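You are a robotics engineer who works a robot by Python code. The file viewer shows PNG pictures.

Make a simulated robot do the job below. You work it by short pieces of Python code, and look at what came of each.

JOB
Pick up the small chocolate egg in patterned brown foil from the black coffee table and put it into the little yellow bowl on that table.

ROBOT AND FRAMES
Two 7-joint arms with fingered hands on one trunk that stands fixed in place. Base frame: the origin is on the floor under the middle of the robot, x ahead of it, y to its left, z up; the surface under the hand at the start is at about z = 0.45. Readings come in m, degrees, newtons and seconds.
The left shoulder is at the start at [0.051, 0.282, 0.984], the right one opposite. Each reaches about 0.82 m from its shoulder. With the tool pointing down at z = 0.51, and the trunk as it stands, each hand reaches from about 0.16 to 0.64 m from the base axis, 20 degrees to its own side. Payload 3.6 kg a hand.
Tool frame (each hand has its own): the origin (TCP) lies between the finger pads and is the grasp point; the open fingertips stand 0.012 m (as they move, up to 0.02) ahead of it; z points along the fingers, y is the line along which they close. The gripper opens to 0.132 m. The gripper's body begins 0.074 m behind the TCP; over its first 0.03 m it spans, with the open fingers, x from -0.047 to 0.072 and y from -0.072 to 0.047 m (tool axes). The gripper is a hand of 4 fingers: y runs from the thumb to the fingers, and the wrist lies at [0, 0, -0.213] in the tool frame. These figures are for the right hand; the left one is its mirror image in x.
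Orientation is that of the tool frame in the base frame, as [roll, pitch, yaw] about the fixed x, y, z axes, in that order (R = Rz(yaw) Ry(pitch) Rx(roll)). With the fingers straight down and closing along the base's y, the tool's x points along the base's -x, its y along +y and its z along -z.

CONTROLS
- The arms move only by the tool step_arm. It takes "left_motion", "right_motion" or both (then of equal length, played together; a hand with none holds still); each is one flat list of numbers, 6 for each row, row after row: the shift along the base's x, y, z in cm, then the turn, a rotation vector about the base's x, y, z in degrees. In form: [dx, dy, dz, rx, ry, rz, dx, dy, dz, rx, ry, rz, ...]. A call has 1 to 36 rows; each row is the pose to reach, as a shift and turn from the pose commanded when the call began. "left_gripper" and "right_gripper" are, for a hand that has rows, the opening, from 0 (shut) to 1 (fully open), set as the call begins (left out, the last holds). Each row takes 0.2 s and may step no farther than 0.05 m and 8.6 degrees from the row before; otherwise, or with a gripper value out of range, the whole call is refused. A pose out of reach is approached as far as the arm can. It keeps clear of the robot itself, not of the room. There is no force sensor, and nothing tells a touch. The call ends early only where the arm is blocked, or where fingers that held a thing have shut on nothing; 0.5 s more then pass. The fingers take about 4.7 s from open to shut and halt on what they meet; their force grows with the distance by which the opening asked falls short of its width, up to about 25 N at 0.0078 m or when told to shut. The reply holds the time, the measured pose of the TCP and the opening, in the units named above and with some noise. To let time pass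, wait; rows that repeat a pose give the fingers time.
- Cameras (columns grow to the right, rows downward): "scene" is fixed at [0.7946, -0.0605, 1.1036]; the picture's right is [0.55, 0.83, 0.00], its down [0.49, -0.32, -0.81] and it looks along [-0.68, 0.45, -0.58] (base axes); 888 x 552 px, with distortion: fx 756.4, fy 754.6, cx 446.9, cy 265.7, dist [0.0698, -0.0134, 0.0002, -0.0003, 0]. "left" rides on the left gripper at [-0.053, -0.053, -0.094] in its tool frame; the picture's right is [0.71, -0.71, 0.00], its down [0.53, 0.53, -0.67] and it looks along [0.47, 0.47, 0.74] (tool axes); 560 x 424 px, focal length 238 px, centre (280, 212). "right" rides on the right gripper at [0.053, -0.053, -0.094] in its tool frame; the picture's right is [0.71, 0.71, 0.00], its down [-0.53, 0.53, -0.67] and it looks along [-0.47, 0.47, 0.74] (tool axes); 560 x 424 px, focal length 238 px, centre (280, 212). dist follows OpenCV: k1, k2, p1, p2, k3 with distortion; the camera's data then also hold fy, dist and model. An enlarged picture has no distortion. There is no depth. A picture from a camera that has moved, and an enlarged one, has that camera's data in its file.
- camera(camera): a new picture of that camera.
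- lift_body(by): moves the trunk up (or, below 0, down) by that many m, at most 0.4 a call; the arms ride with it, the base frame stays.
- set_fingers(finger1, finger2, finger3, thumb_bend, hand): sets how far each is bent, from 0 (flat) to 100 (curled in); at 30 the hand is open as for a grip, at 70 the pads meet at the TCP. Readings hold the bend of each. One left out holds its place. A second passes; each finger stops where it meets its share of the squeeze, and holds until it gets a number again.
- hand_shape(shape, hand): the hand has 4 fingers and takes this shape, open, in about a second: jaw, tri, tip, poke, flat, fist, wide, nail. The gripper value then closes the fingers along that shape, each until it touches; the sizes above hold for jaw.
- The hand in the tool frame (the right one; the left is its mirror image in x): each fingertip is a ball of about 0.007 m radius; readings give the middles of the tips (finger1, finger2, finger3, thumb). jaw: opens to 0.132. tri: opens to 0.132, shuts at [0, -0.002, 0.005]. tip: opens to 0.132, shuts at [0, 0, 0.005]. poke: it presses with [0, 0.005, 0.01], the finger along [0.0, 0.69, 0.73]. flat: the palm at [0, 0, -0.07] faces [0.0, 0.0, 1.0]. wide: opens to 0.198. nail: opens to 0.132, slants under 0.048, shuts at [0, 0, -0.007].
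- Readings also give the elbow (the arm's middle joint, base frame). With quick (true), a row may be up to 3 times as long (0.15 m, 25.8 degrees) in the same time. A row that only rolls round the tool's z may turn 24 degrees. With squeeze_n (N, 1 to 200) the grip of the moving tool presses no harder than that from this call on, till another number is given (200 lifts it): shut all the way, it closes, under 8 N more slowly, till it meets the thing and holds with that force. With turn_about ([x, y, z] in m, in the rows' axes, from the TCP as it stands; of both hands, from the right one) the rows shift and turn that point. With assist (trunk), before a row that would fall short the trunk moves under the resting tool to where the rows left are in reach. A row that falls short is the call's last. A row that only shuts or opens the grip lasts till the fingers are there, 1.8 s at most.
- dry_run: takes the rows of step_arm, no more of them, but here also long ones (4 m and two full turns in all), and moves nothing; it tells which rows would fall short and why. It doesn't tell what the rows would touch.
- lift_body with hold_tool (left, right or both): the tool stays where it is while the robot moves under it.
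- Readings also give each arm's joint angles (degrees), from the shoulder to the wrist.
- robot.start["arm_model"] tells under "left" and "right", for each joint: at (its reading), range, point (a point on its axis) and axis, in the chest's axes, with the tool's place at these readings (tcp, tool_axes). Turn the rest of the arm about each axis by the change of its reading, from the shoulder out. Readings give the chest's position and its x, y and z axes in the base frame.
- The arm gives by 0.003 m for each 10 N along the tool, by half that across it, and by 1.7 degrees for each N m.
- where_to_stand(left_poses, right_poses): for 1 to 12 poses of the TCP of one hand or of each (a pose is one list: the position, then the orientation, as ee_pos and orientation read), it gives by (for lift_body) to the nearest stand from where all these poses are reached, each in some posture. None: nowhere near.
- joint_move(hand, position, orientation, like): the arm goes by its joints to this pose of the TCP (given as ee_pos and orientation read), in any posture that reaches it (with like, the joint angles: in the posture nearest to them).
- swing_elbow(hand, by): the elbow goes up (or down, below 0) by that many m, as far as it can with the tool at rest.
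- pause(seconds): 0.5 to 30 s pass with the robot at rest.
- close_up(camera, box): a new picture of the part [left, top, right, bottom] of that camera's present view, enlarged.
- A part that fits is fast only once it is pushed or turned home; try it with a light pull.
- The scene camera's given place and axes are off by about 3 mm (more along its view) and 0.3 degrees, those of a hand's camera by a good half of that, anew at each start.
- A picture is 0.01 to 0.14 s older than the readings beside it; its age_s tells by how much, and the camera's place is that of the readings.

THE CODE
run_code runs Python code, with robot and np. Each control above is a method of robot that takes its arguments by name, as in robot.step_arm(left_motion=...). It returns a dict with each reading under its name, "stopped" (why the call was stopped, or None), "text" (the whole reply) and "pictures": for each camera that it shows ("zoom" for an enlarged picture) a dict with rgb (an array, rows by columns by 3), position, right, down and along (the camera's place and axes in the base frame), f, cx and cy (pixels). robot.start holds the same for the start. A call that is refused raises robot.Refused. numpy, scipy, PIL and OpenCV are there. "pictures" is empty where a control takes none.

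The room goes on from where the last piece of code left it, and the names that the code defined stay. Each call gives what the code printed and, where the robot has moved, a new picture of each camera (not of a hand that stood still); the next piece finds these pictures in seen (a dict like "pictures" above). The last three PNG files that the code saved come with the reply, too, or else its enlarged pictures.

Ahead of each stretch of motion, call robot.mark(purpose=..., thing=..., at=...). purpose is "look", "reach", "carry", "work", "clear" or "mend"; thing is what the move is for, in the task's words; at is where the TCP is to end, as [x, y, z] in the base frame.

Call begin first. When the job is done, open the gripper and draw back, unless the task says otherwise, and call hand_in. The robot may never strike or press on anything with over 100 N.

Request:
begin()

```text
The code runs in /workdir/runs/start0.
time_s: 0.0
left_ee_pos: [0.3587, 0.4521, 0.7332]
left_orientation: [180.0, -0.1, -179.9]
left_gripper_width: 0.1317
left_shape: jaw
left_bend: [30.0, 30.0, 30.0, 30.0]
left_fingertips: [[-0.0737, 0.0, 0.0047], [-0.0005, 0.0727, 0.0053], [0.0731, 0.0001, 0.0048], [-0.0002, -0.0734, 0.0049]]
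left_joint angles: [12.8, 84.4, -8.3, 119.9, -96.5, 90.0, -55.6]
left_elbow: [0.1014, 0.5903, 0.9547]
right_ee_pos: [0.4177, 0.0355, 0.7417]
right_orientation: [180.0, 0.0, 180.0]
right_gripper_width: 0.1319
right_shape: jaw
right_bend: [30.0, 30.0, 30.0, 30.0]
right_fingertips: [[0.0716, -0.0002, 0.0047], [-0.0005, 0.0714, 0.005], [-0.0716, -0.0001, 0.0051], [0.0001, -0.0726, 0.0047]]
right_joint angles: [87.0, 16.9, -69.3, 88.8, 79.7, -93.2, -2.3]
right_elbow: [0.3774, -0.2518, 0.9451]
trunk travel left (down, up): [-0.262, 0.413]
chest position: [0.0282, 0.0006, 0.9844]
chest axes: [[0.9919, 0.0004, -0.1267], [-0.0004, 1.0, -0.0001], [0.1267, 0.0001, 0.9919]]
at 0 s; pictures: scene, right, left
```

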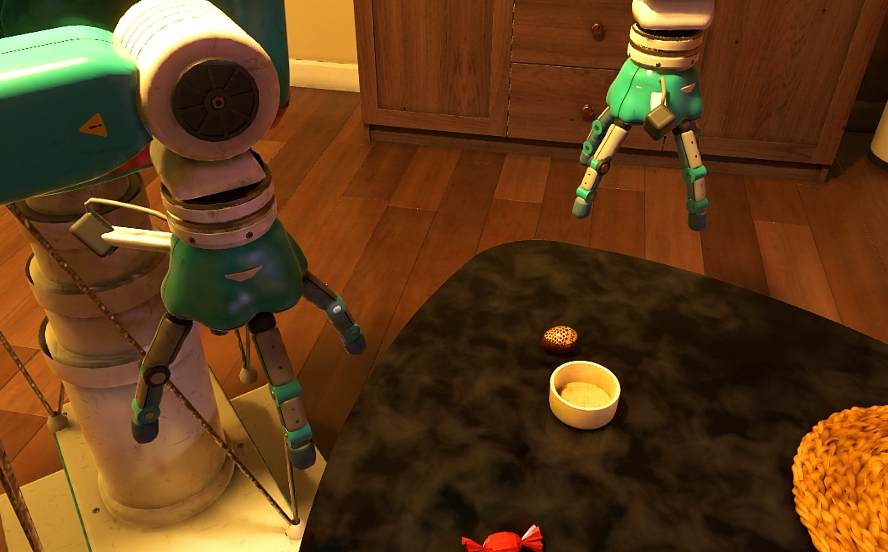

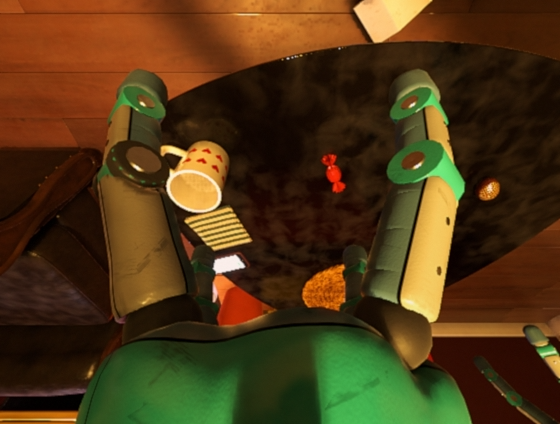

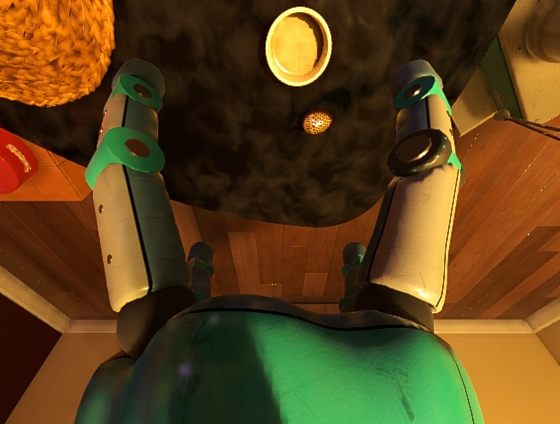

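```python
import cv2
from PIL import Image
S=robot.start
print(S.keys())
for k,p in S['pictures'].items():
    print(k,{a:(b if a!='rgb' else b.shape) for a,b in p.items()})
z1=robot.close_up(camera='scene',box=[510,310,658,440])
z2=robot.close_up(camera='left',box=[250,0,370,150])
z3=robot.close_up(camera='right',box=[450,155,530,225])
for z in (z1,z2,z3):
    p=z['pictures']['zoom']; print({a:(b if a!='rgb' else b.shape) for a,b in p.items()})
print(S['arm_model'])
```

```text
dict_keys(['stopped', 'text', 'time_s', 'left_ee_pos', 'left_orientation', 'left_gripper_width', 'left_shape', 'left_bend', 'left_fingertips', 'left_joint angles', 'left_elbow', 'right_ee_pos', 'right_orientation', 'right_gripper_width', 'right_shape', 'right_bend', 'right_fingertips', 'right_joint angles', 'right_elbow', 'trunk travel left (down, up)', 'chest position', 'chest axes', 'pictures', 'arm_model'])
scene {'position': array([ 0.7946, -0.0605,  1.1036]), 'right': array([0.5509, 0.8346, 0.    ]), 'down': array([ 0.4862, -0.3209, -0.8128]), 'along': array([-0.6783,  0.4478, -0.5826]), 'f': 756.4, 'cx': 446.9, 'cy': 265.7, 'fy': 754.6, 'dist': array([ 0.0698, -0.0134,  0.0002, -0.0003,  0.    ]), 'model': 'radial', 'age_s': 0.039, 'rgb': (552, 888, 3)}
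right {'position': array([ 0.3638, -0.0169,  0.8372]), 'right': array([-7.064e-01,  7.078e-01,  1.000e-04]), 'down': array([0.5273, 0.526 , 0.6673]), 'along': array([ 0.4723,  0.4714, -0.7447]), 'f': 237.6, 'cx': 280.0, 'cy': 212.0, 'age_s': 0.021, 'rgb': (424, 560, 3)}
left {'position': array([0.4114, 0.3968, 0.828 ]), 'right': array([-7.056e-01, -7.086e-01, -5.000e-04]), 'down': array([-0.5267,  0.524 ,  0.6694]), 'along': array([-0.474 ,  0.4727, -0.7429]), 'f': 237.6, 'cx': 280.0, 'cy': 212.0, 'age_s': 0.019, 'rgb': (424, 560, 3)}
{'position': array([ 0.7946, -0.0605,  1.1036]), 'right': array([0.5509, 0.8346, 0.    ]), 'down': array([ 0.4862, -0.3209, -0.8128]), 'along': array([-0.6783,  0.4478, -0.5826]), 'f': 3202.6, 'cx': -133.7, 'cy': -187.2, 'age_s': 0.039, 'rgb': (549, 888, 3)}
{'position': array([0.4114, 0.3968, 0.828 ]), 'right': array([-7.056e-01, -7.086e-01, -5.000e-04]), 'down': array([-0.5267,  0.524 ,  0.6694]), 'along': array([-0.474 ,  0.4727, -0.7429]), 'f': 671.6, 'cx': 195.2, 'cy': 599.3, 'age_s': 0.019, 'rgb': (424, 560, 3)}
{'position': array([ 0.3638, -0.0169,  0.8372]), 'right': array([-7.064e-01,  7.078e-01,  1.000e-04]), 'down': array([0.5273, 0.526 , 0.6673]), 'along': array([ 0.4723,  0.4714, -0.7447]), 'f': 1439.1, 'cx': -992.0, 'cy': 345.3, 'age_s': 0.021, 'rgb': (424, 560, 3)}
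{'left': {'at': [12.8, 84.39, -8.26, 119.92, -96.51, 90.04, -55.62], 'range': [[-66.0, 170.0], [-23.0, 147.0], [-147.0, 147.0], [2.0, 144.0], [-164.0, 164.0], [-115.0, 115.0], [-172.0, 172.0]], 'point': [[0.0189, 0.2145, 0.0014], [0.0234, 0.2824, 0.0019], [0.0314, 0.3753, -0.0064], [0.0792, 0.5897, -0.0236], [0.1713, 0.5616, -0.0151], [0.3317, 0.4511, 0.0055], [0.3387, 0.4511, -0.0491]], 'axis': [[0.0003, -0.9553, -0.2956], [0.975, -0.0655, 0.2125], [-0.0859, -0.9924, 0.0884], [0.0629, -0.094, -0.9936], [-0.8189, 0.5642, -0.1052], [0.5596, 0.8257, 0.0715], [-0.1267, -0.0001, 0.9919]], 'slides': [False, False, False, False, False, False, False], 'tcp': [0.3587, 0.4511, -0.2057], 'tool_axes': [[-0.9919, -0.0006, -0.1267], [-0.0006, 1.0, 0.0], [0.1267, 0.0001, -0.9919]]}, 'right': {'at': [86.99, 16.86, -69.31, 88.8, 79.7, -93.17, -2.33], 'range': [[-66.0, 170.0], [-23.0, 147.0], [-147.0, 147.0], [2.0, 144.0], [-164.0, 164.0], [-115.0, 115.0], [-172.0, 172.0]], 'point': [[0.019, -0.2146, 0.0014], [0.039, -0.277, 0.0196], [0.1325, -0.278, 0.0148], [0.351, -0.2511, 0.0055], [0.3832, -0.1601, 0.0095], [0.3899, 0.0353, 0.0212], [0.3969, 0.0353, -0.0334]], 'axis': [[-0.0003, -0.9554, 0.2955], [-0.0517, -0.295, -0.9541], [0.9986, -0.0101, -0.051], [0.0503, -0.0616, 0.9968], [0.0341, 0.9976, 0.0599], [0.9911, -0.0415, 0.1267], [0.1268, -0.0002, -0.9919]], 'slides': [False, False, False, False, False, False, False], 'tcp': [0.4169, 0.0353, -0.19], 'tool_axes': [[-0.9919, 0.0008, -0.1268], [0.0008, 1.0, -0.0001], [0.1268, -0.0002, -0.9919]]}}
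at 0 s; pictures: 002_zoom.png, 003_zoom.png, 004_zoom.png
```

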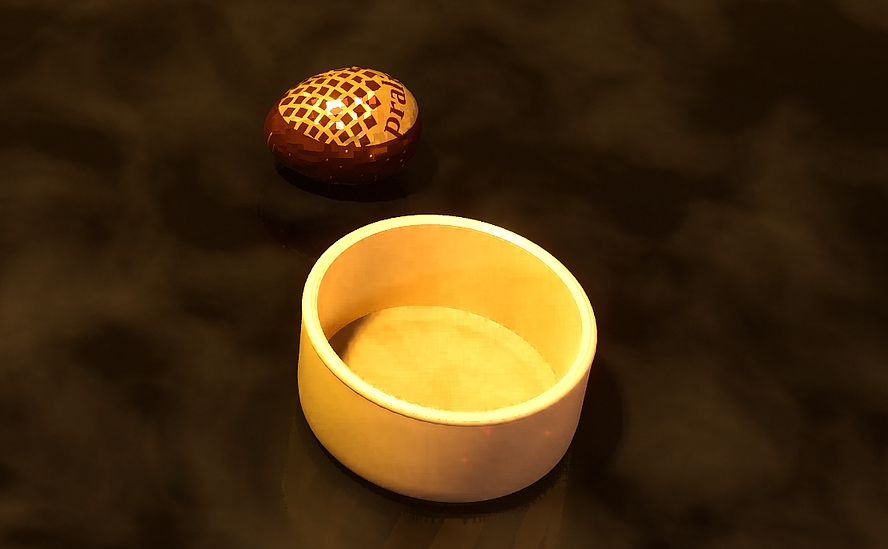

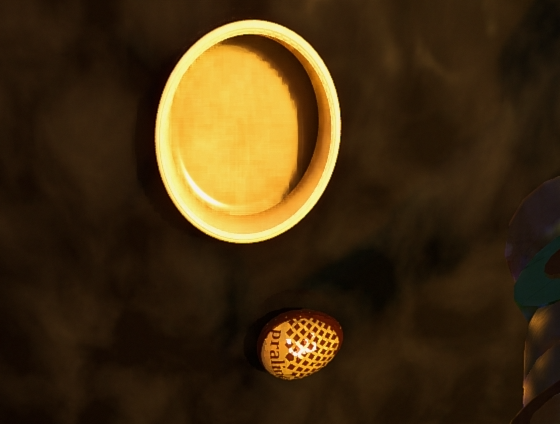

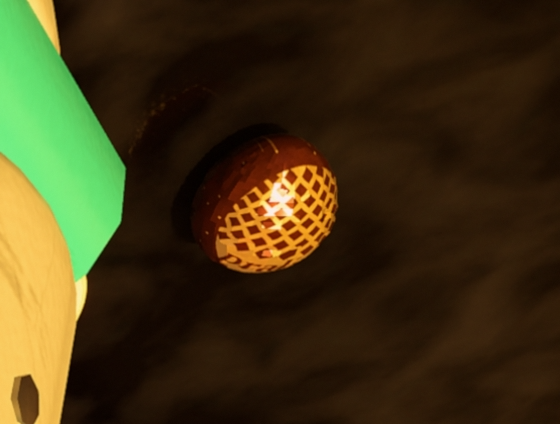

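```python
from scipy.optimize import least_squares
from scipy.spatial.transform import Rotation as Rot
P1,P2,P3=[z['pictures']['zoom'] for z in (z1,z2,z3)]
def ray(p,u,v):
    if 'dist' in p and p.get('dist') is not None:
        K=np.array([[p['f'],0,p['cx']],[0,p['fy'],p['cy']],[0,0,1]])
        x,y=cv2.undistortPoints(np.array([[[u,v]]],float),K,np.array(p['dist']))[0,0]
    else:
        x=(u-p['cx'])/p['f'];y=(v-p['cy'])/p['f']
    d=p['along']+x*p['right']+y*p['down']
    return np.array(p['position']),d/np.linalg.norm(d)
def proj(p,X):
    d=np.atleast_2d(X)-p['position'];z=d@p['along']
    return np.c_[p['cx']+p['f']*(d@p['right'])/z,p['cy']+p['f']*(d@p['down'])/z]
def tri(rs):
    A=sum(np.eye(3)-np.outer(d,d) for o,d in rs);b=sum((np.eye(3)-np.outer(d,d))@o for o,d in rs)
    X=np.linalg.solve(A,b);return X,[np.linalg.norm(np.cross(X-o,d)) for o,d in rs]
def onz(p,u,v,z):
    o,d=ray(p,u,v);return o+d*(z-o[2])/d[2]
E,res=tri([ray(P1,343,125),ray(P2,301,344),ray(P3,265,203)]);print(E,res)
print(tri([ray(P1,343,125),ray(P2,301,344)]))
# bowl rim
r1=[(302,305),(320,260),(370,226),(430,215),(500,228),(560,264),(590,305),(597,335),(585,375),(540,410),(465,426),(400,412),(345,380),(313,342)]
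r2=[(250,19),(297,33),(330,75),(341,125),(330,178),(295,224),(245,243),(200,229),(166,190),(155,138),(166,80),(200,36)]
def f(q):
    o=[]
    for p,r in((P1,r1),(P2,r2)):
        for u,v in r:
            X=onz(p,u,v,q[2]);o.append(np.hypot(X[0]-q[0],X[1]-q[1])-q[3])
    return o
s=least_squares(f,[.4,.35,.49,.04]);print(s.x,np.round(s.fun,4))
B=s.x
z4=robot.close_up(camera='left',box=[282,97,352,150])
z5=robot.close_up(camera='scene',box=[510,310,610,372])
z6=robot.close_up(camera='right',box=[150,120,380,330])
```

```text
[0.2734715  0.45402789 0.47169946] [np.float64(0.002321644110049886), np.float64(0.0007298290079227825), np.float64(0.002229162944588546)]
(array([0.2741868 , 0.45357865, 0.47486995]), [np.float64(0.0010429133881272674), np.float64(0.0010429133881274546)])
[0.36317043 0.41314934 0.49157263 0.03896952] [ 0.0012  0.0008  0.0008  0.0012  0.0005 -0.0004 -0.0008 -0.0007 -0.0006
 -0.0006  0.0007  0.0005  0.0003  0.0006 -0.0002 -0.0006 -0.0012 -0.0011
 -0.0012 -0.001  -0.0003 -0.0002  0.0005  0.0004  0.0009  0.0007]
at 0 s; pictures: 005_zoom.png, 006_zoom.png, 007_zoom.png
```

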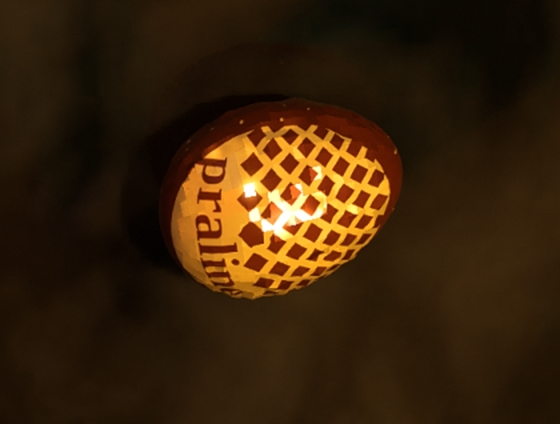

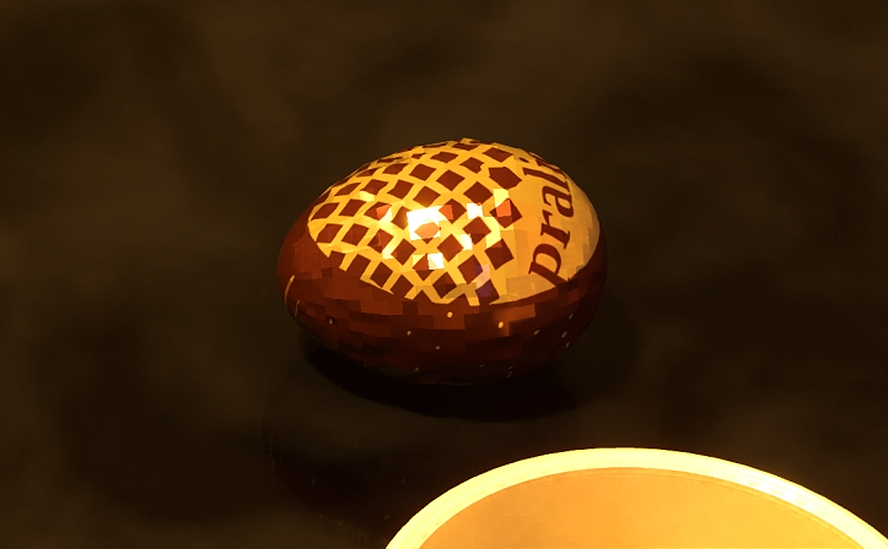

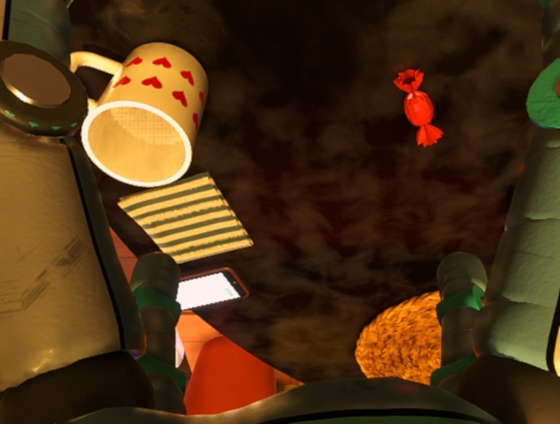

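```python
P4,P5=[z['pictures']['zoom'] for z in (z4,z5)]
o4=[(159,205),(167,165),(195,130),(240,107),(290,98),(345,106),(385,128),(403,170),(397,205),(370,245),(325,277),(280,295),(245,299),(205,287),(173,255)]
o5=[(277,270),(290,225),(330,183),(390,152),(465,139),(530,152),(580,190),(603,230),(607,265),(595,315),(555,358),(500,380),(450,384),(380,372),(320,344),(288,308)]
o3=[(192,215),(200,185),(225,155),(270,134),(305,141),(330,165),(339,200),(330,235),(300,262),(260,274),(225,266),(200,244)]
def eggpts(q):
    x,y,z,a,b,yaw,k,pit=q[:8]
    t=np.linspace(0,np.pi,60)[:,None];ph=np.linspace(0,2*np.pi,90)[None,:]
    u=a*np.cos(t)+0*ph;r=b*np.sin(t)*(1-k*np.cos(t))
    L=np.stack([u,r*np.cos(ph),r*np.sin(ph)],-1).reshape(-1,3)
    return Rot.from_euler('yz',[pit,yaw]).apply(L)+[x,y,z]
an=np.linspace(0,2*np.pi,180,endpoint=False);N=np.c_[np.cos(an),np.sin(an)]
def f(q):
    X=eggpts(q);o=[]
    for i,(p,ol) in enumerate(((P4,o4),(P5,o5),(P3,o3))):
        sc=((q[:3]-p['position'])@p['along'])/p['f']
        uv=proj(p,X)+q[8+2*i:10+2*i]/sc
        h=(uv@N.T).max(0)
        o+=list(((np.array(ol)@N.T-h).max(1))*sc/0.0003)
    o+=list(q[8:]/np.array([.0015,.0015,.004,.004,.002,.002]))
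    return o
s=least_squares(f,list(E)+[.02,.015,-2,.1,0]+[0]*6,x_scale=[.001]*5+[.1,.1,.1]+[.001]*6)
print(np.round(s.x,4),np.degrees(s.x[5]),np.round(s.fun,1))
egg=s.x
# bowl bottom outline in scene zoom
for z in (.445,.45,.455,.46):
    print(z,[np.round(np.hypot(*(onz(P1,u,v,z)[:2]-B[:2])),4) for u,v in [(305,420),(340,463),(400,494),(455,502),(520,489),(565,455)]])
print([np.round(onz(P2,u,v,.49),4) for u,v in [(248,131)]])
```

```text
[ 2.7390e-01  4.5580e-01  4.6840e-01  2.3300e-02  1.7300e-02 -2.1168e+00
  1.1820e-01  9.8200e-02  8.0000e-04  2.0000e-04 -2.1000e-03 -4.0000e-03
 -5.0000e-04 -1.0000e-04] -121.2835750266389 [-0.3  1.1  0.7 -0.7 -0.5 -0.4  0.3 -0.8  0.1  0.8 -0.3  0.   0.5 -0.4
 -1.3  0.2  0.9  0.9  0.3 -0.2 -0.6 -0.9  0.2  0.2  1.1  0.9  0.1 -0.4
 -0.7  0.1 -0.3 -0.7  0.7  1.1  1.2 -1.1 -1.  -0.3  1.1  0.   1.3 -0.4
 -1.4  0.6  0.1 -0.5 -1.  -0.3 -0. ]
0.445 [np.float64(0.0358), np.float64(0.0288), np.float64(0.0239), np.float64(0.0234), np.float64(0.0278), np.float64(0.0357)]
0.45 [np.float64(0.0361), np.float64(0.0315), np.float64(0.0284), np.float64(0.0279), np.float64(0.0302), np.float64(0.0354)]
0.455 [np.float64(0.0371), np.float64(0.0346), np.float64(0.0329), np.float64(0.0324), np.float64(0.0331), np.float64(0.0358)]
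0.46 [np.float64(0.0386), np.float64(0.0381), np.float64(0.0375), np.float64(0.037), np.float64(0.0364), np.float64(0.0368)]
[array([0.3661, 0.4112, 0.49  ])]
at 0 s; pictures: none, as the robot has not moved
```

```python
za=robot.close_up(camera='scene',box=[540,60,760,240])
zb=robot.close_up(camera='scene',box=[100,260,400,480])
zc=robot.close_up(camera='left',box=[240,0,360,92])
print(robot.dry_run(left_motion=[-8.5,0.4,-18,0,0,58.7,-8.5,0.4,-26,0,0,58.7,-8.5,0.4,-20,0,0,58.7,0.6,-3.9,-20,0,0,58.7,0.6,-3.9,-25,0,0,58.7])['text'])
```

```text
every row is in reach
left fingertips at the last pose, as now bent (base frame): [[0.401, 0.475, 0.48], [0.301, 0.45, 0.48], [0.325, 0.35, 0.48], [0.425, 0.374, 0.48]]
at 0 s; pictures: scene, 008_zoom.png, 009_zoom.png, 010_zoom.png
```

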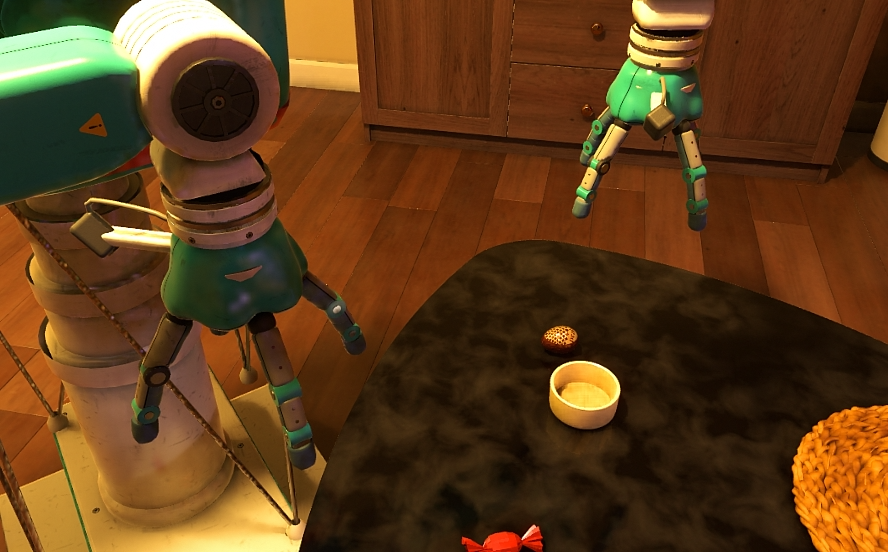

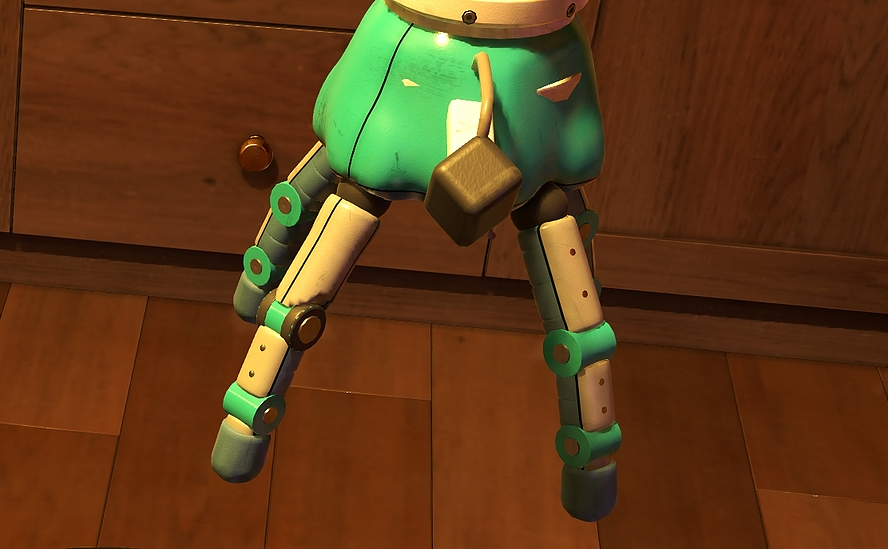

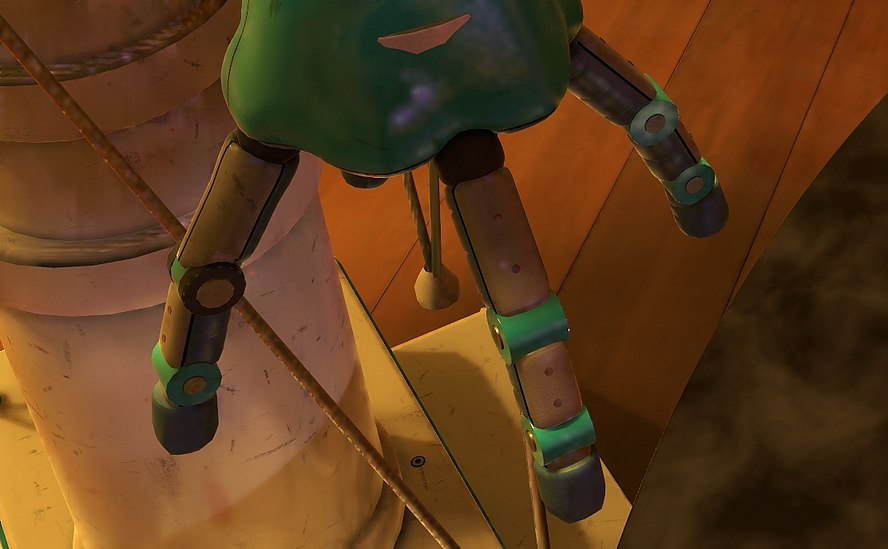

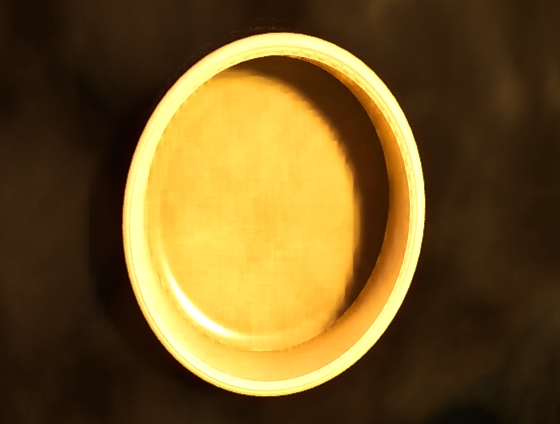

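```python
def smooth(n):
    t=np.arange(1,n+1)/n;return t*t*(3-2*t)
def show(r):
    print(r['stopped']);print({k:v for k,v in r.items() if k.startswith('left') or k in('time_s','chest position')})
cur=np.array(S['left_ee_pos'])
tgt=np.array([0.274,0.4555,0.528])
robot.mark(purpose='reach',thing='small chocolate egg in patterned brown foil',at=[0.274,0.4555,0.476])
r=robot.hand_shape(shape='tip',hand='left');show(r)
s_=smooth(14);sx=np.r_[smooth(12),1,1]
d=(tgt-cur)*100
rows=np.c_[sx*d[0],sx*d[1],s_*d[2],0*s_,0*s_,sx*58.6]
r=robot.step_arm(left_motion=rows.ravel().tolist(),left_gripper=0.056/0.132);show(r)
zl=robot.close_up(camera='left',box=[170,100,390,266])
zs=robot.close_up(camera='scene',box=[460,240,700,440])
```

```text
None
{'time_s': 0.9, 'left_ee_pos': [0.3586, 0.4518, 0.7334], 'left_orientation': [180.0, -0.1, -179.9], 'left_gripper_width': 0.1317, 'left_shape': 'tip', 'left_bend': [8.0, 30.0, 8.0, 23.0], 'left_fingertips': [[-0.0934, 0.0003, -0.0076], [-0.0005, 0.0727, 0.0053], [0.0938, 0.0001, -0.008], [-0.0002, -0.0734, 0.0049]], 'left_joint angles': [12.9, 84.4, -8.3, 119.9, -96.5, 90.1, -55.6], 'left_elbow': [0.1014, 0.5903, 0.9547], 'chest position': [0.0282, 0.0006, 0.9844]}
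None
{'time_s': 4.6, 'left_ee_pos': [0.2731, 0.4556, 0.5292], 'left_orientation': [179.8, 0.3, -121.6], 'left_gripper_width': 0.056, 'left_shape': 'tip', 'left_bend': [5.0, 53.0, 5.0, 53.0], 'left_fingertips': [[-0.0958, -0.0001, -0.0104], [0.0006, 0.0358, 0.0052], [0.0964, 0.0003, -0.0096], [0.0001, -0.0349, 0.0052]], 'left_joint angles': [-8.3, 64.4, -16.5, 114.7, -127.5, 73.7, -3.6], 'left_elbow': [0.0216, 0.5606, 0.8419], "left joints allow a turn about the tool's z of": [190.0, -220.0], 'chest position': [0.0281, 0.0006, 0.9842]}
at 5 s; pictures: scene, left, 015_zoom.png, 016_zoom.png
```

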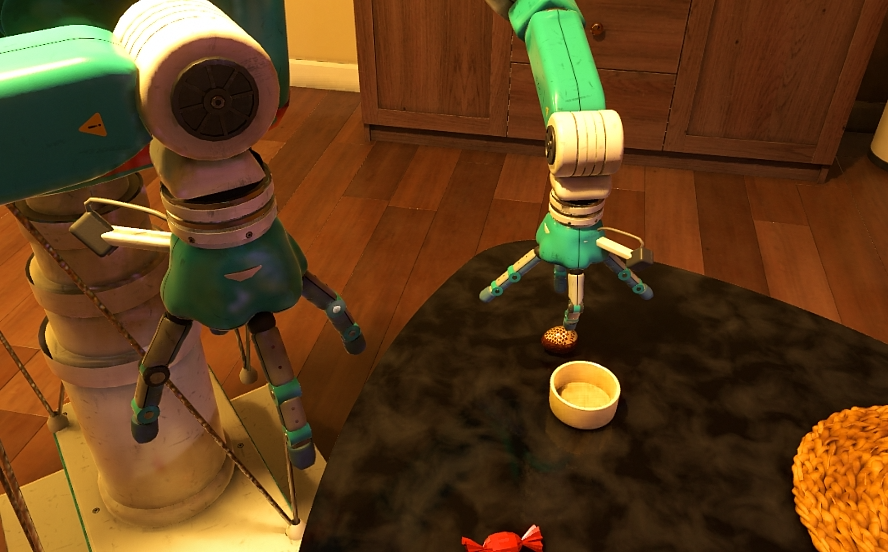

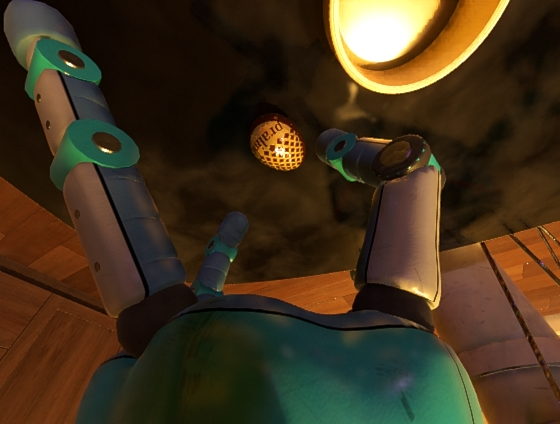

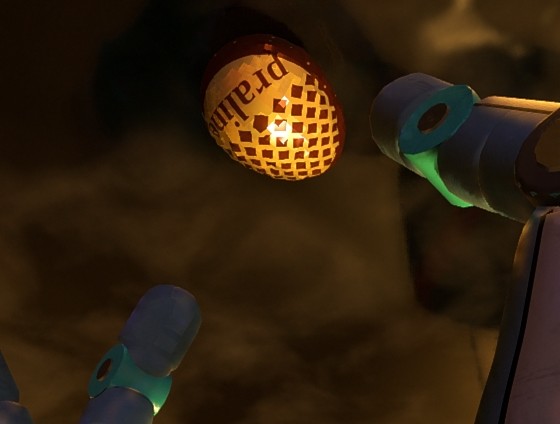

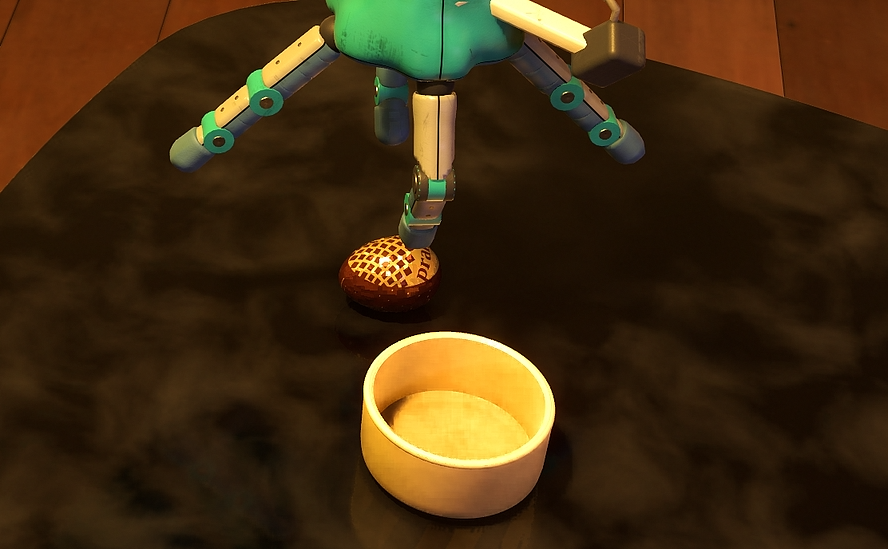

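```python
r_pre=r
PL=zl['pictures']['zoom'];PS=zs['pictures']['zoom']
def tips(r,h='left'):
    R=Rot.from_euler('xyz',r[h+'_orientation'],degrees=True)
    return R.apply(r[h+'_fingertips'])+r[h+'_ee_pos']
z7=robot.close_up(camera='left',box=[230,103,325,175]);P7=z7['pictures']['zoom']
z8=robot.close_up(camera='left',box=[310,0,520,159]);P8=z8['pictures']['zoom']
def ov(p,name,r=None,egg=None,bowl=None,g=0.6,k=2):
    im=(255*(p['rgb']/255.)**g).astype(np.uint8);im=cv2.resize(im,None,fx=k,fy=k,interpolation=cv2.INTER_CUBIC)
    if r is not None:
        for X in tips(r):
            uv=proj(p,X)[0];z=(X-p['position'])@p['along']
            if z>0.01 and np.abs(uv).max()<3000: cv2.circle(im,tuple(int(a) for a in uv*k),int(k*.007*p['f']/z),(255,0,255),1)
    if egg is not None:
        h=cv2.convexHull((proj(p,eggpts(egg))*k).astype(np.int32));cv2.polylines(im,[h],True,(0,255,0),1)
    if bowl is not None:
        X=np.c_[bowl[0]+bowl[3]*N[:,0],bowl[1]+bowl[3]*N[:,1],0*an+bowl[2]]
        cv2.polylines(im,[(proj(p,X)*k).astype(np.int32)],True,(0,0,255),1)
    Image.fromarray(im).save(name)
ov(P7,'a.png',r,egg,B);ov(PS,'b.png',r,egg,B);ov(P8,'c.png',r,egg,B)
```

```text
at 5 s; pictures: a.png, b.png, c.png
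```

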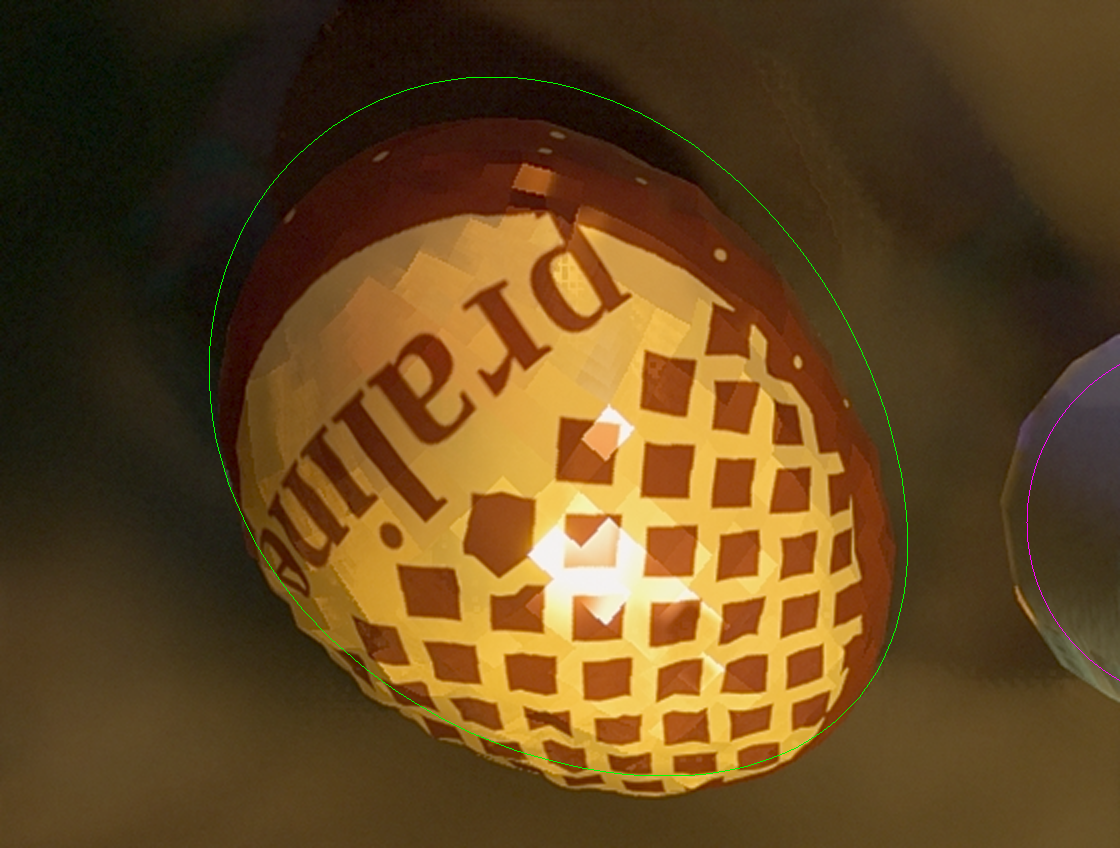

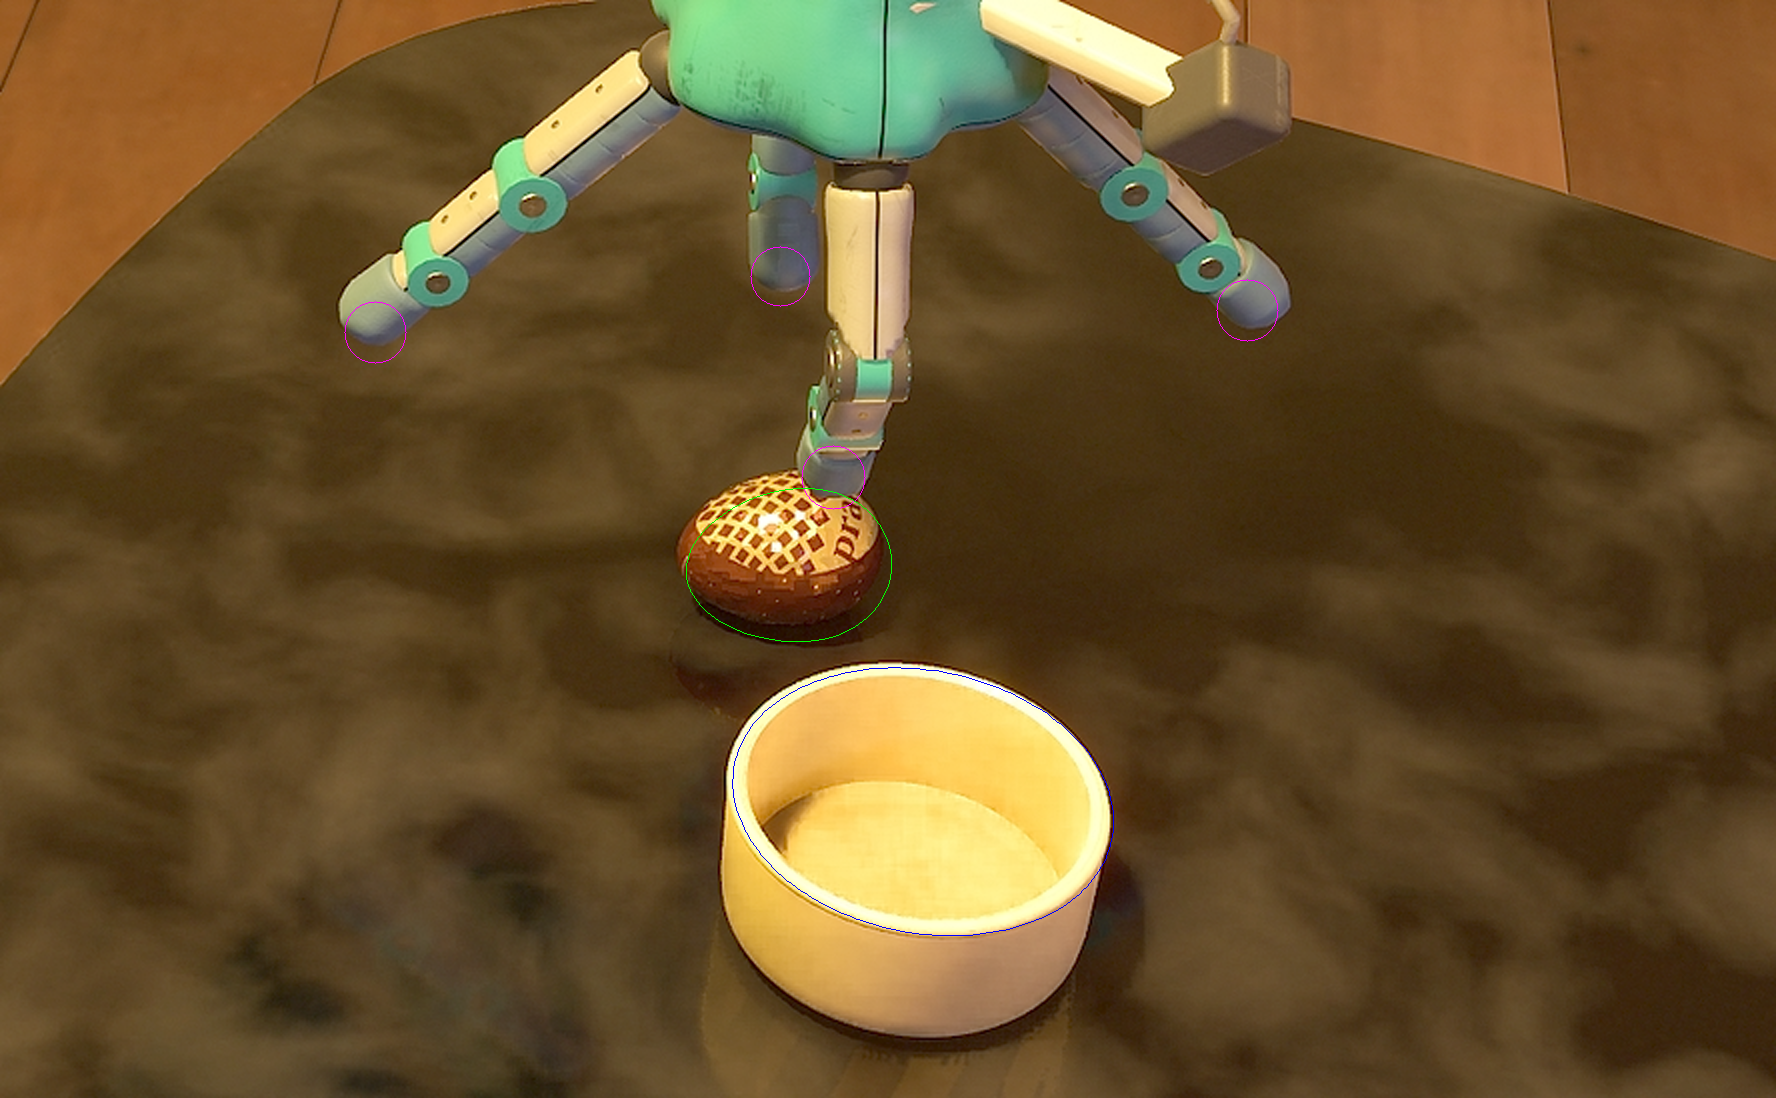

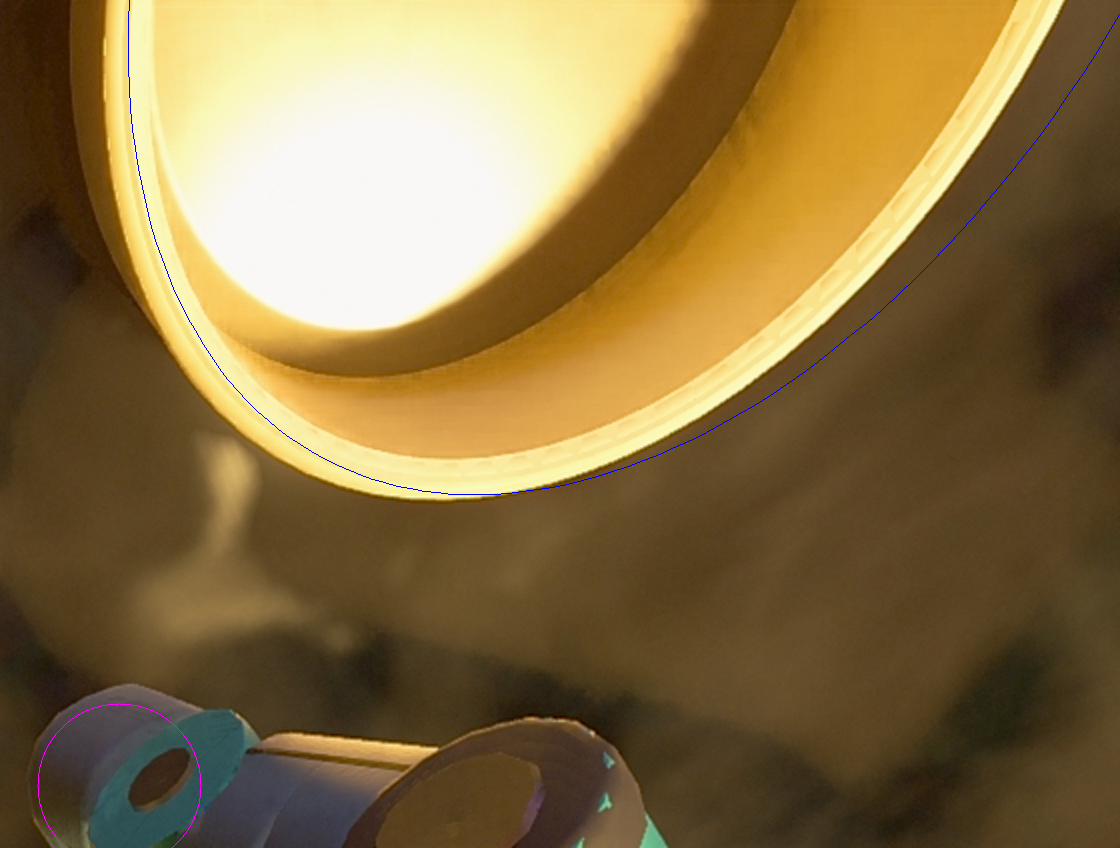

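```python
o7=np.array([(220,400),(235,320),(285,220),(380,148),(500,117),(560,126),(700,188),(790,325),(850,405),(885,490),(896,570),(880,665),(810,752),(740,784),(650,797),(570,787),(450,742),(360,692),(295,622),(245,530)])/2
PC=zc['pictures']['zoom']
bo8=np.array([(105,20),(106,130),(125,260),(165,345),(230,428),(330,484),(440,500),(560,483),(700,420),(830,320),(940,195),(1010,90),(1060,8)])/2
bi8=np.array([(154,30),(158,140),(180,255),(225,340),(300,415),(380,450),(460,458),(560,440),(700,375),(820,273),(920,152),(1010,10)])/2
bf8=np.array([(260,356),(360,377),(470,358),(590,289),(690,190),(760,80),(795,5)])/2
boC=[(277,32),(340,48),(393,100),(425,205),(405,305),(350,372),(272,397),(200,376),(145,315),(123,225),(143,130),(205,54)]
biC=[(280,55),(345,76),(390,130),(410,210),(392,295),(340,358),(275,380),(210,362),(163,305),(146,225),(165,140),(215,76)]
boS=r1
biS=[(317,305),(335,264),(380,233),(432,224),(500,238),(550,268),(582,330),(570,368),(530,399),(465,412),(400,398),(350,369),(325,337)]
bfS=[(350,323),(385,309),(425,306),(470,312),(520,337),(550,368)]
def adj(p,c):
    M=np.c_[p['right'],p['down'],p['along']];q=dict(p);q['position']=p['position']+M@c[:3]
    M=M@Rot.from_rotvec(c[3:6]).as_matrix();q['right'],q['down'],q['along']=M.T;return q
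def sil(p,X,ol):
    sc=((X.mean(0)-p['position'])@p['along'])/p['f']
    h=(proj(p,X)@N.T).max(0);return (np.array(ol)@N.T-h).max(1)*sc
def circ(x,y,z,r): return np.c_[x+r*N[:,0],y+r*N[:,1],0*an+z]
def rimo(x,y,z,ro,ri):
    w=(ro-ri)/2*0.7
    return np.vstack([circ(x,y,z-w+w*np.sin(a),ro-w+w*np.cos(a)) for a in np.linspace(0,np.pi/2,6)])
T=tips(r_pre)
def F(q):
    e=q[:8];bx,by,bz,ro,ri,zf=q[8:14];cl=q[14:20];cs=q[20:26];cr=q[26:32];c2=q[32:38]
    X=eggpts(e);o=[]
    for p,ol in((adj(P4,cl),o4),(adj(P5,cs),o5),(adj(P3,cr),o3),(adj(P7,cl+c2),o7)): o+=list(sil(p,X,ol)/.0004)
    for p,a,b,c in((adj(PC,cl),boC,biC,None),(adj(P1,cs),boS,biS,bfS),(adj(P8,cl+c2),bo8,bi8,bf8)):
        o+=list(sil(p,rimo(bx,by,bz,ro,ri),a)/.0005);o+=list(sil(p,circ(bx,by,bz-.0007,ri),b)/.0005)
        if c is not None:o+=list(sil(p,circ(bx,by,zf,q[38]),c)/.0005)
    o+=list(((proj(adj(PS,cs),T)-np.array([(1254,292),(781,259),(372,311),(832,467)])/2)/3).ravel())
    o+=list(cl/([.0018]*3+[.003]*3))+list(cs/([.003,.003,.005]+[.005]*3))+list(cr/([.0018]*3+[.003]*3))+list(c2/([.0003]*3+[.001]*3))
    return o
q0=np.r_[egg[:8],B[:4],.034,.457,np.zeros(24),.034]
s=least_squares(F,q0,x_scale=np.r_[[.001]*5,.1,.1,.1,[.001]*31])
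np.set_printoptions(suppress=True)
Q=s.x;sd=np.sqrt(np.diag(np.linalg.inv(s.jac.T@s.jac)))
print(np.round(Q,4),np.degrees(Q[5]),np.std(s.fun));print(np.round(sd[:14],4))
```

```text
[ 0.2716  0.4546  0.4672  0.0234  0.0173 -2.1207  0.1326  0.0987  0.3622
  0.4127  0.4877  0.0393  0.035   0.457   0.0006  0.0002 -0.0023 -0.002
  0.0013 -0.0012 -0.0009  0.0004  0.0029 -0.004   0.0009  0.0004  0.0005
 -0.0012 -0.0007  0.002   0.0009 -0.0008  0.     -0.     -0.0002  0.0001
  0.0001 -0.0001  0.0341] -121.50773268763336 0.6934185069045861
[0.0006 0.0006 0.001  0.0001 0.0001 0.0177 0.0154 0.0249 0.0005 0.0006
 0.001  0.0001 0.0001 0.0012]
at 5 s; pictures: none, as the robot has not moved
```

```python
def toolpt(p,r,u,v,x):
    R=Rot.from_euler('xyz',r['left_orientation'],degrees=True)
    o,d=ray(p,u,v);o=R.inv().apply(o-r['left_ee_pos']);d=R.inv().apply(d)
    return np.round(o+d*(x-o[0])/d[0],4)
cl=Q[14:20];cs=Q[20:26]
for x in(-.007,-.008,-.009,-.01):
    print(x,toolpt(adj(PL,cl),r,104,368,x),toolpt(adj(PL,cl),r,432,118,x),toolpt(adj(P8,cl),r,241,403,x))
R=Rot.from_euler('xyz',r['left_orientation'],degrees=True)
for a,b in(((PL,432,118),(PS,814/2,414/2)),((PL,104,368),(PS,753/2,181/2)),((P8,241,403),(PS,833/2,362/2))):
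    X,e=tri([ray(adj(a[0],cl),*a[1:]),ray(adj(b[0],cs),*b[1:])]);print(np.round(R.inv().apply(X-r['left_ee_pos']),4),e)
```

```text
-0.007 [-0.007   0.0464 -0.0085] [-0.007  -0.0415 -0.0124] [-0.007  -0.0563 -0.0365]
-0.008 [-0.008   0.0442 -0.0104] [-0.008  -0.0418 -0.0143] [-0.008  -0.0563 -0.0378]
-0.009 [-0.009   0.042  -0.0123] [-0.009  -0.0421 -0.0161] [-0.009  -0.0563 -0.0391]
-0.01 [-0.01    0.0398 -0.0143] [-0.01   -0.0423 -0.0179] [-0.01   -0.0562 -0.0404]
[ 0.0021 -0.037  -0.0048] [np.float64(0.0051324712406793606), np.float64(0.005132471240679444)]
[0.0022 0.067  0.0078] [np.float64(0.0012106055116432298), np.float64(0.0012106055116432167)]
[ 0.0028 -0.0533 -0.0315] [np.float64(0.005733263430357622), np.float64(0.005733263430357666)]
at 5 s; pictures: none, as the robot has not moved
```

```python
def line(d,n,rot=(0,0,0)):
    s=smooth(n)[:,None];return (s*np.r_[np.array(d)*100,rot]).ravel().tolist()
G=np.array([0.2729,0.4566,0.478])
robot.mark(purpose='reach',thing='small chocolate egg in patterned brown foil',at=G.tolist())
r=robot.step_arm(left_motion=line(G-np.array(r['left_ee_pos']),6),left_gripper=0.046/0.132);show(r)
if r['stopped'] is None and np.linalg.norm(G-r['left_ee_pos'])<0.0025:
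    r=robot.step_arm(left_motion=[0]*6,left_gripper=0,squeeze_n=4);show(r)
zl2=robot.close_up(camera='left',box=[170,120,390,286])
zs2=robot.close_up(camera='scene',box=[480,290,660,402])
```

```text
None
{'time_s': 6.1, 'left_ee_pos': [0.2727, 0.4547, 0.4789], 'left_orientation': [179.8, 0.2, -121.6], 'left_gripper_width': 0.046, 'left_shape': 'tip', 'left_bend': [7.0, 57.0, 8.0, 56.0], 'left_fingertips': [[-0.0933, 0.0009, -0.0067], [0.0008, 0.0285, 0.0048], [0.0928, -0.0001, -0.0075], [-0.0005, -0.0292, 0.0046]], 'left_joint angles': [-5.9, 59.0, -21.6, 106.2, -131.9, 69.3, -6.6], 'left_elbow': [0.0249, 0.5449, 0.8144], "left joints allow a turn about the tool's z of": [190.0, -220.0], 'chest position': [0.0282, 0.0006, 0.9842]}
None
{'time_s': 7.6, 'left_ee_pos': [0.272, 0.4549, 0.4797], 'left_orientation': [179.8, 0.3, -121.6], 'left_gripper_width': 0.0287, 'left_shape': 'tip', 'left_bend': [13.0, 61.0, 12.0, 62.0], 'left_fingertips': [[-0.0883, -0.0011, -0.0034], [0.0001, 0.0211, 0.0046], [0.0904, -0.0004, -0.0043], [0.0001, -0.0202, 0.0045]], 'left_joint angles': [-5.9, 59.1, -21.6, 106.3, -131.9, 69.3, -6.5], 'left_elbow': [0.024, 0.5424, 0.8116], "left joints allow a turn about the tool's z of": [190.0, -220.0], 'chest position': [0.0281, 0.0005, 0.9842]}
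at 8 s; pictures: scene, left, 022_zoom.png, 023_zoom.png
```

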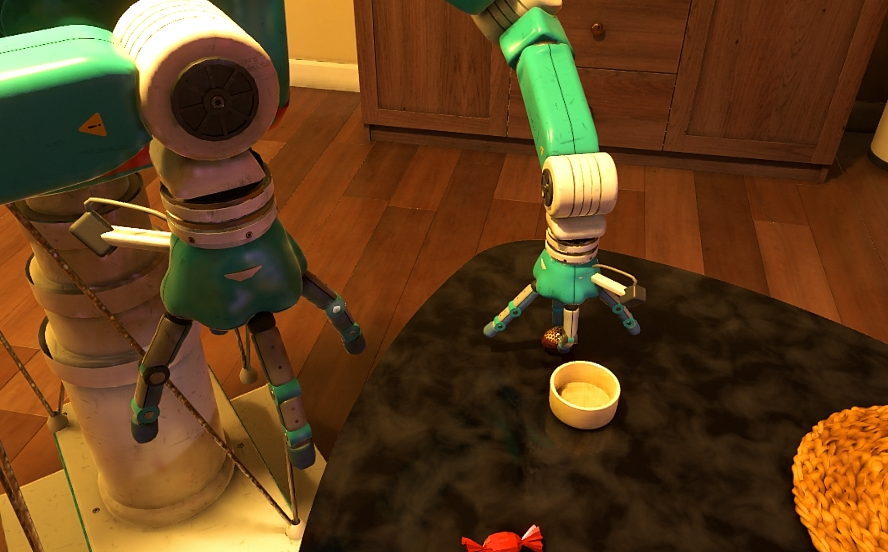

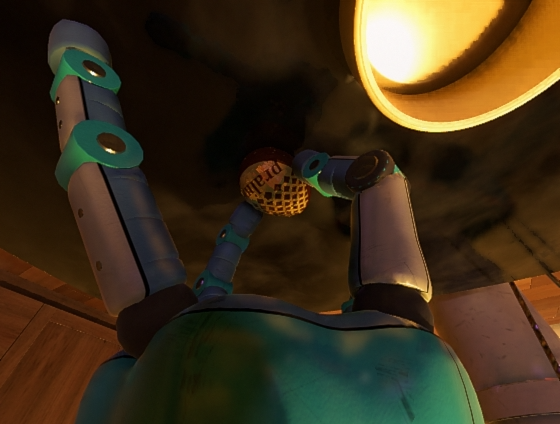

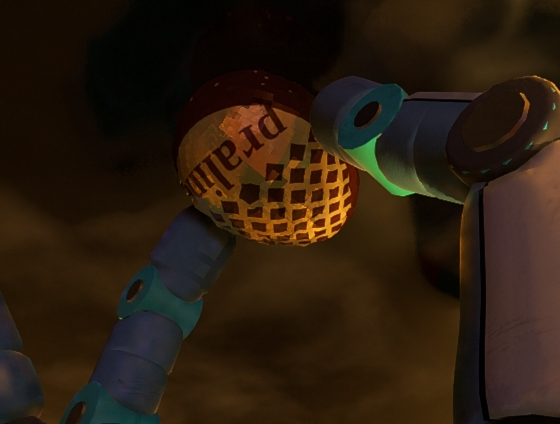

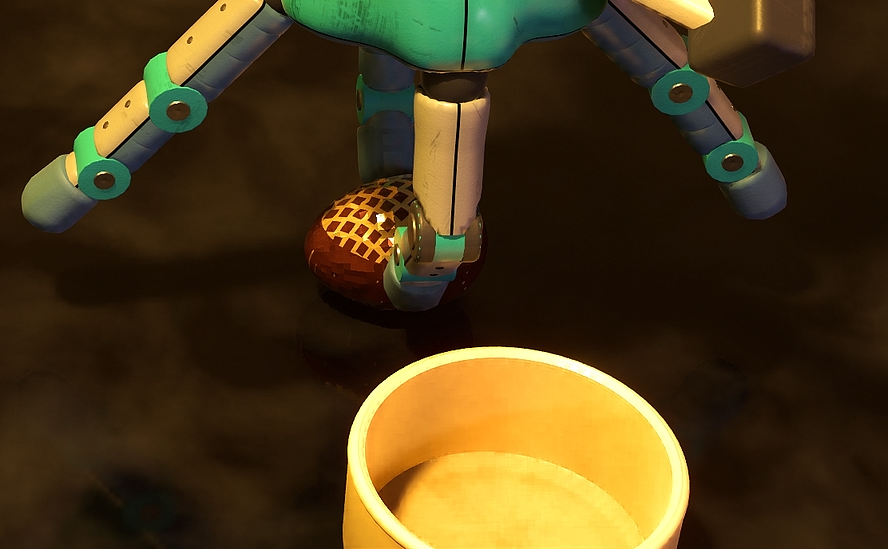

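```python
r_g=r
PL2=zl2['pictures']['zoom'];PS2=zs2['pictures']['zoom']
ov(adj(PL2,cl),'a.png',r,Q[:8],Q[8:12],g=.5);ov(adj(PS2,cs),'b.png',r,Q[:8],Q[8:12],g=.5)
for x in(-.008,-.009):
    print(x,toolpt(adj(PL2,cl),r,134,290,x),toolpt(adj(PL2,cl),r,367,113,x))
```

```text
-0.008 [-0.008   0.035  -0.0053] [-0.008  -0.0304 -0.0087]
-0.009 [-0.009   0.033  -0.0072] [-0.009  -0.031  -0.0106]
at 8 s; pictures: a.png, b.png
```

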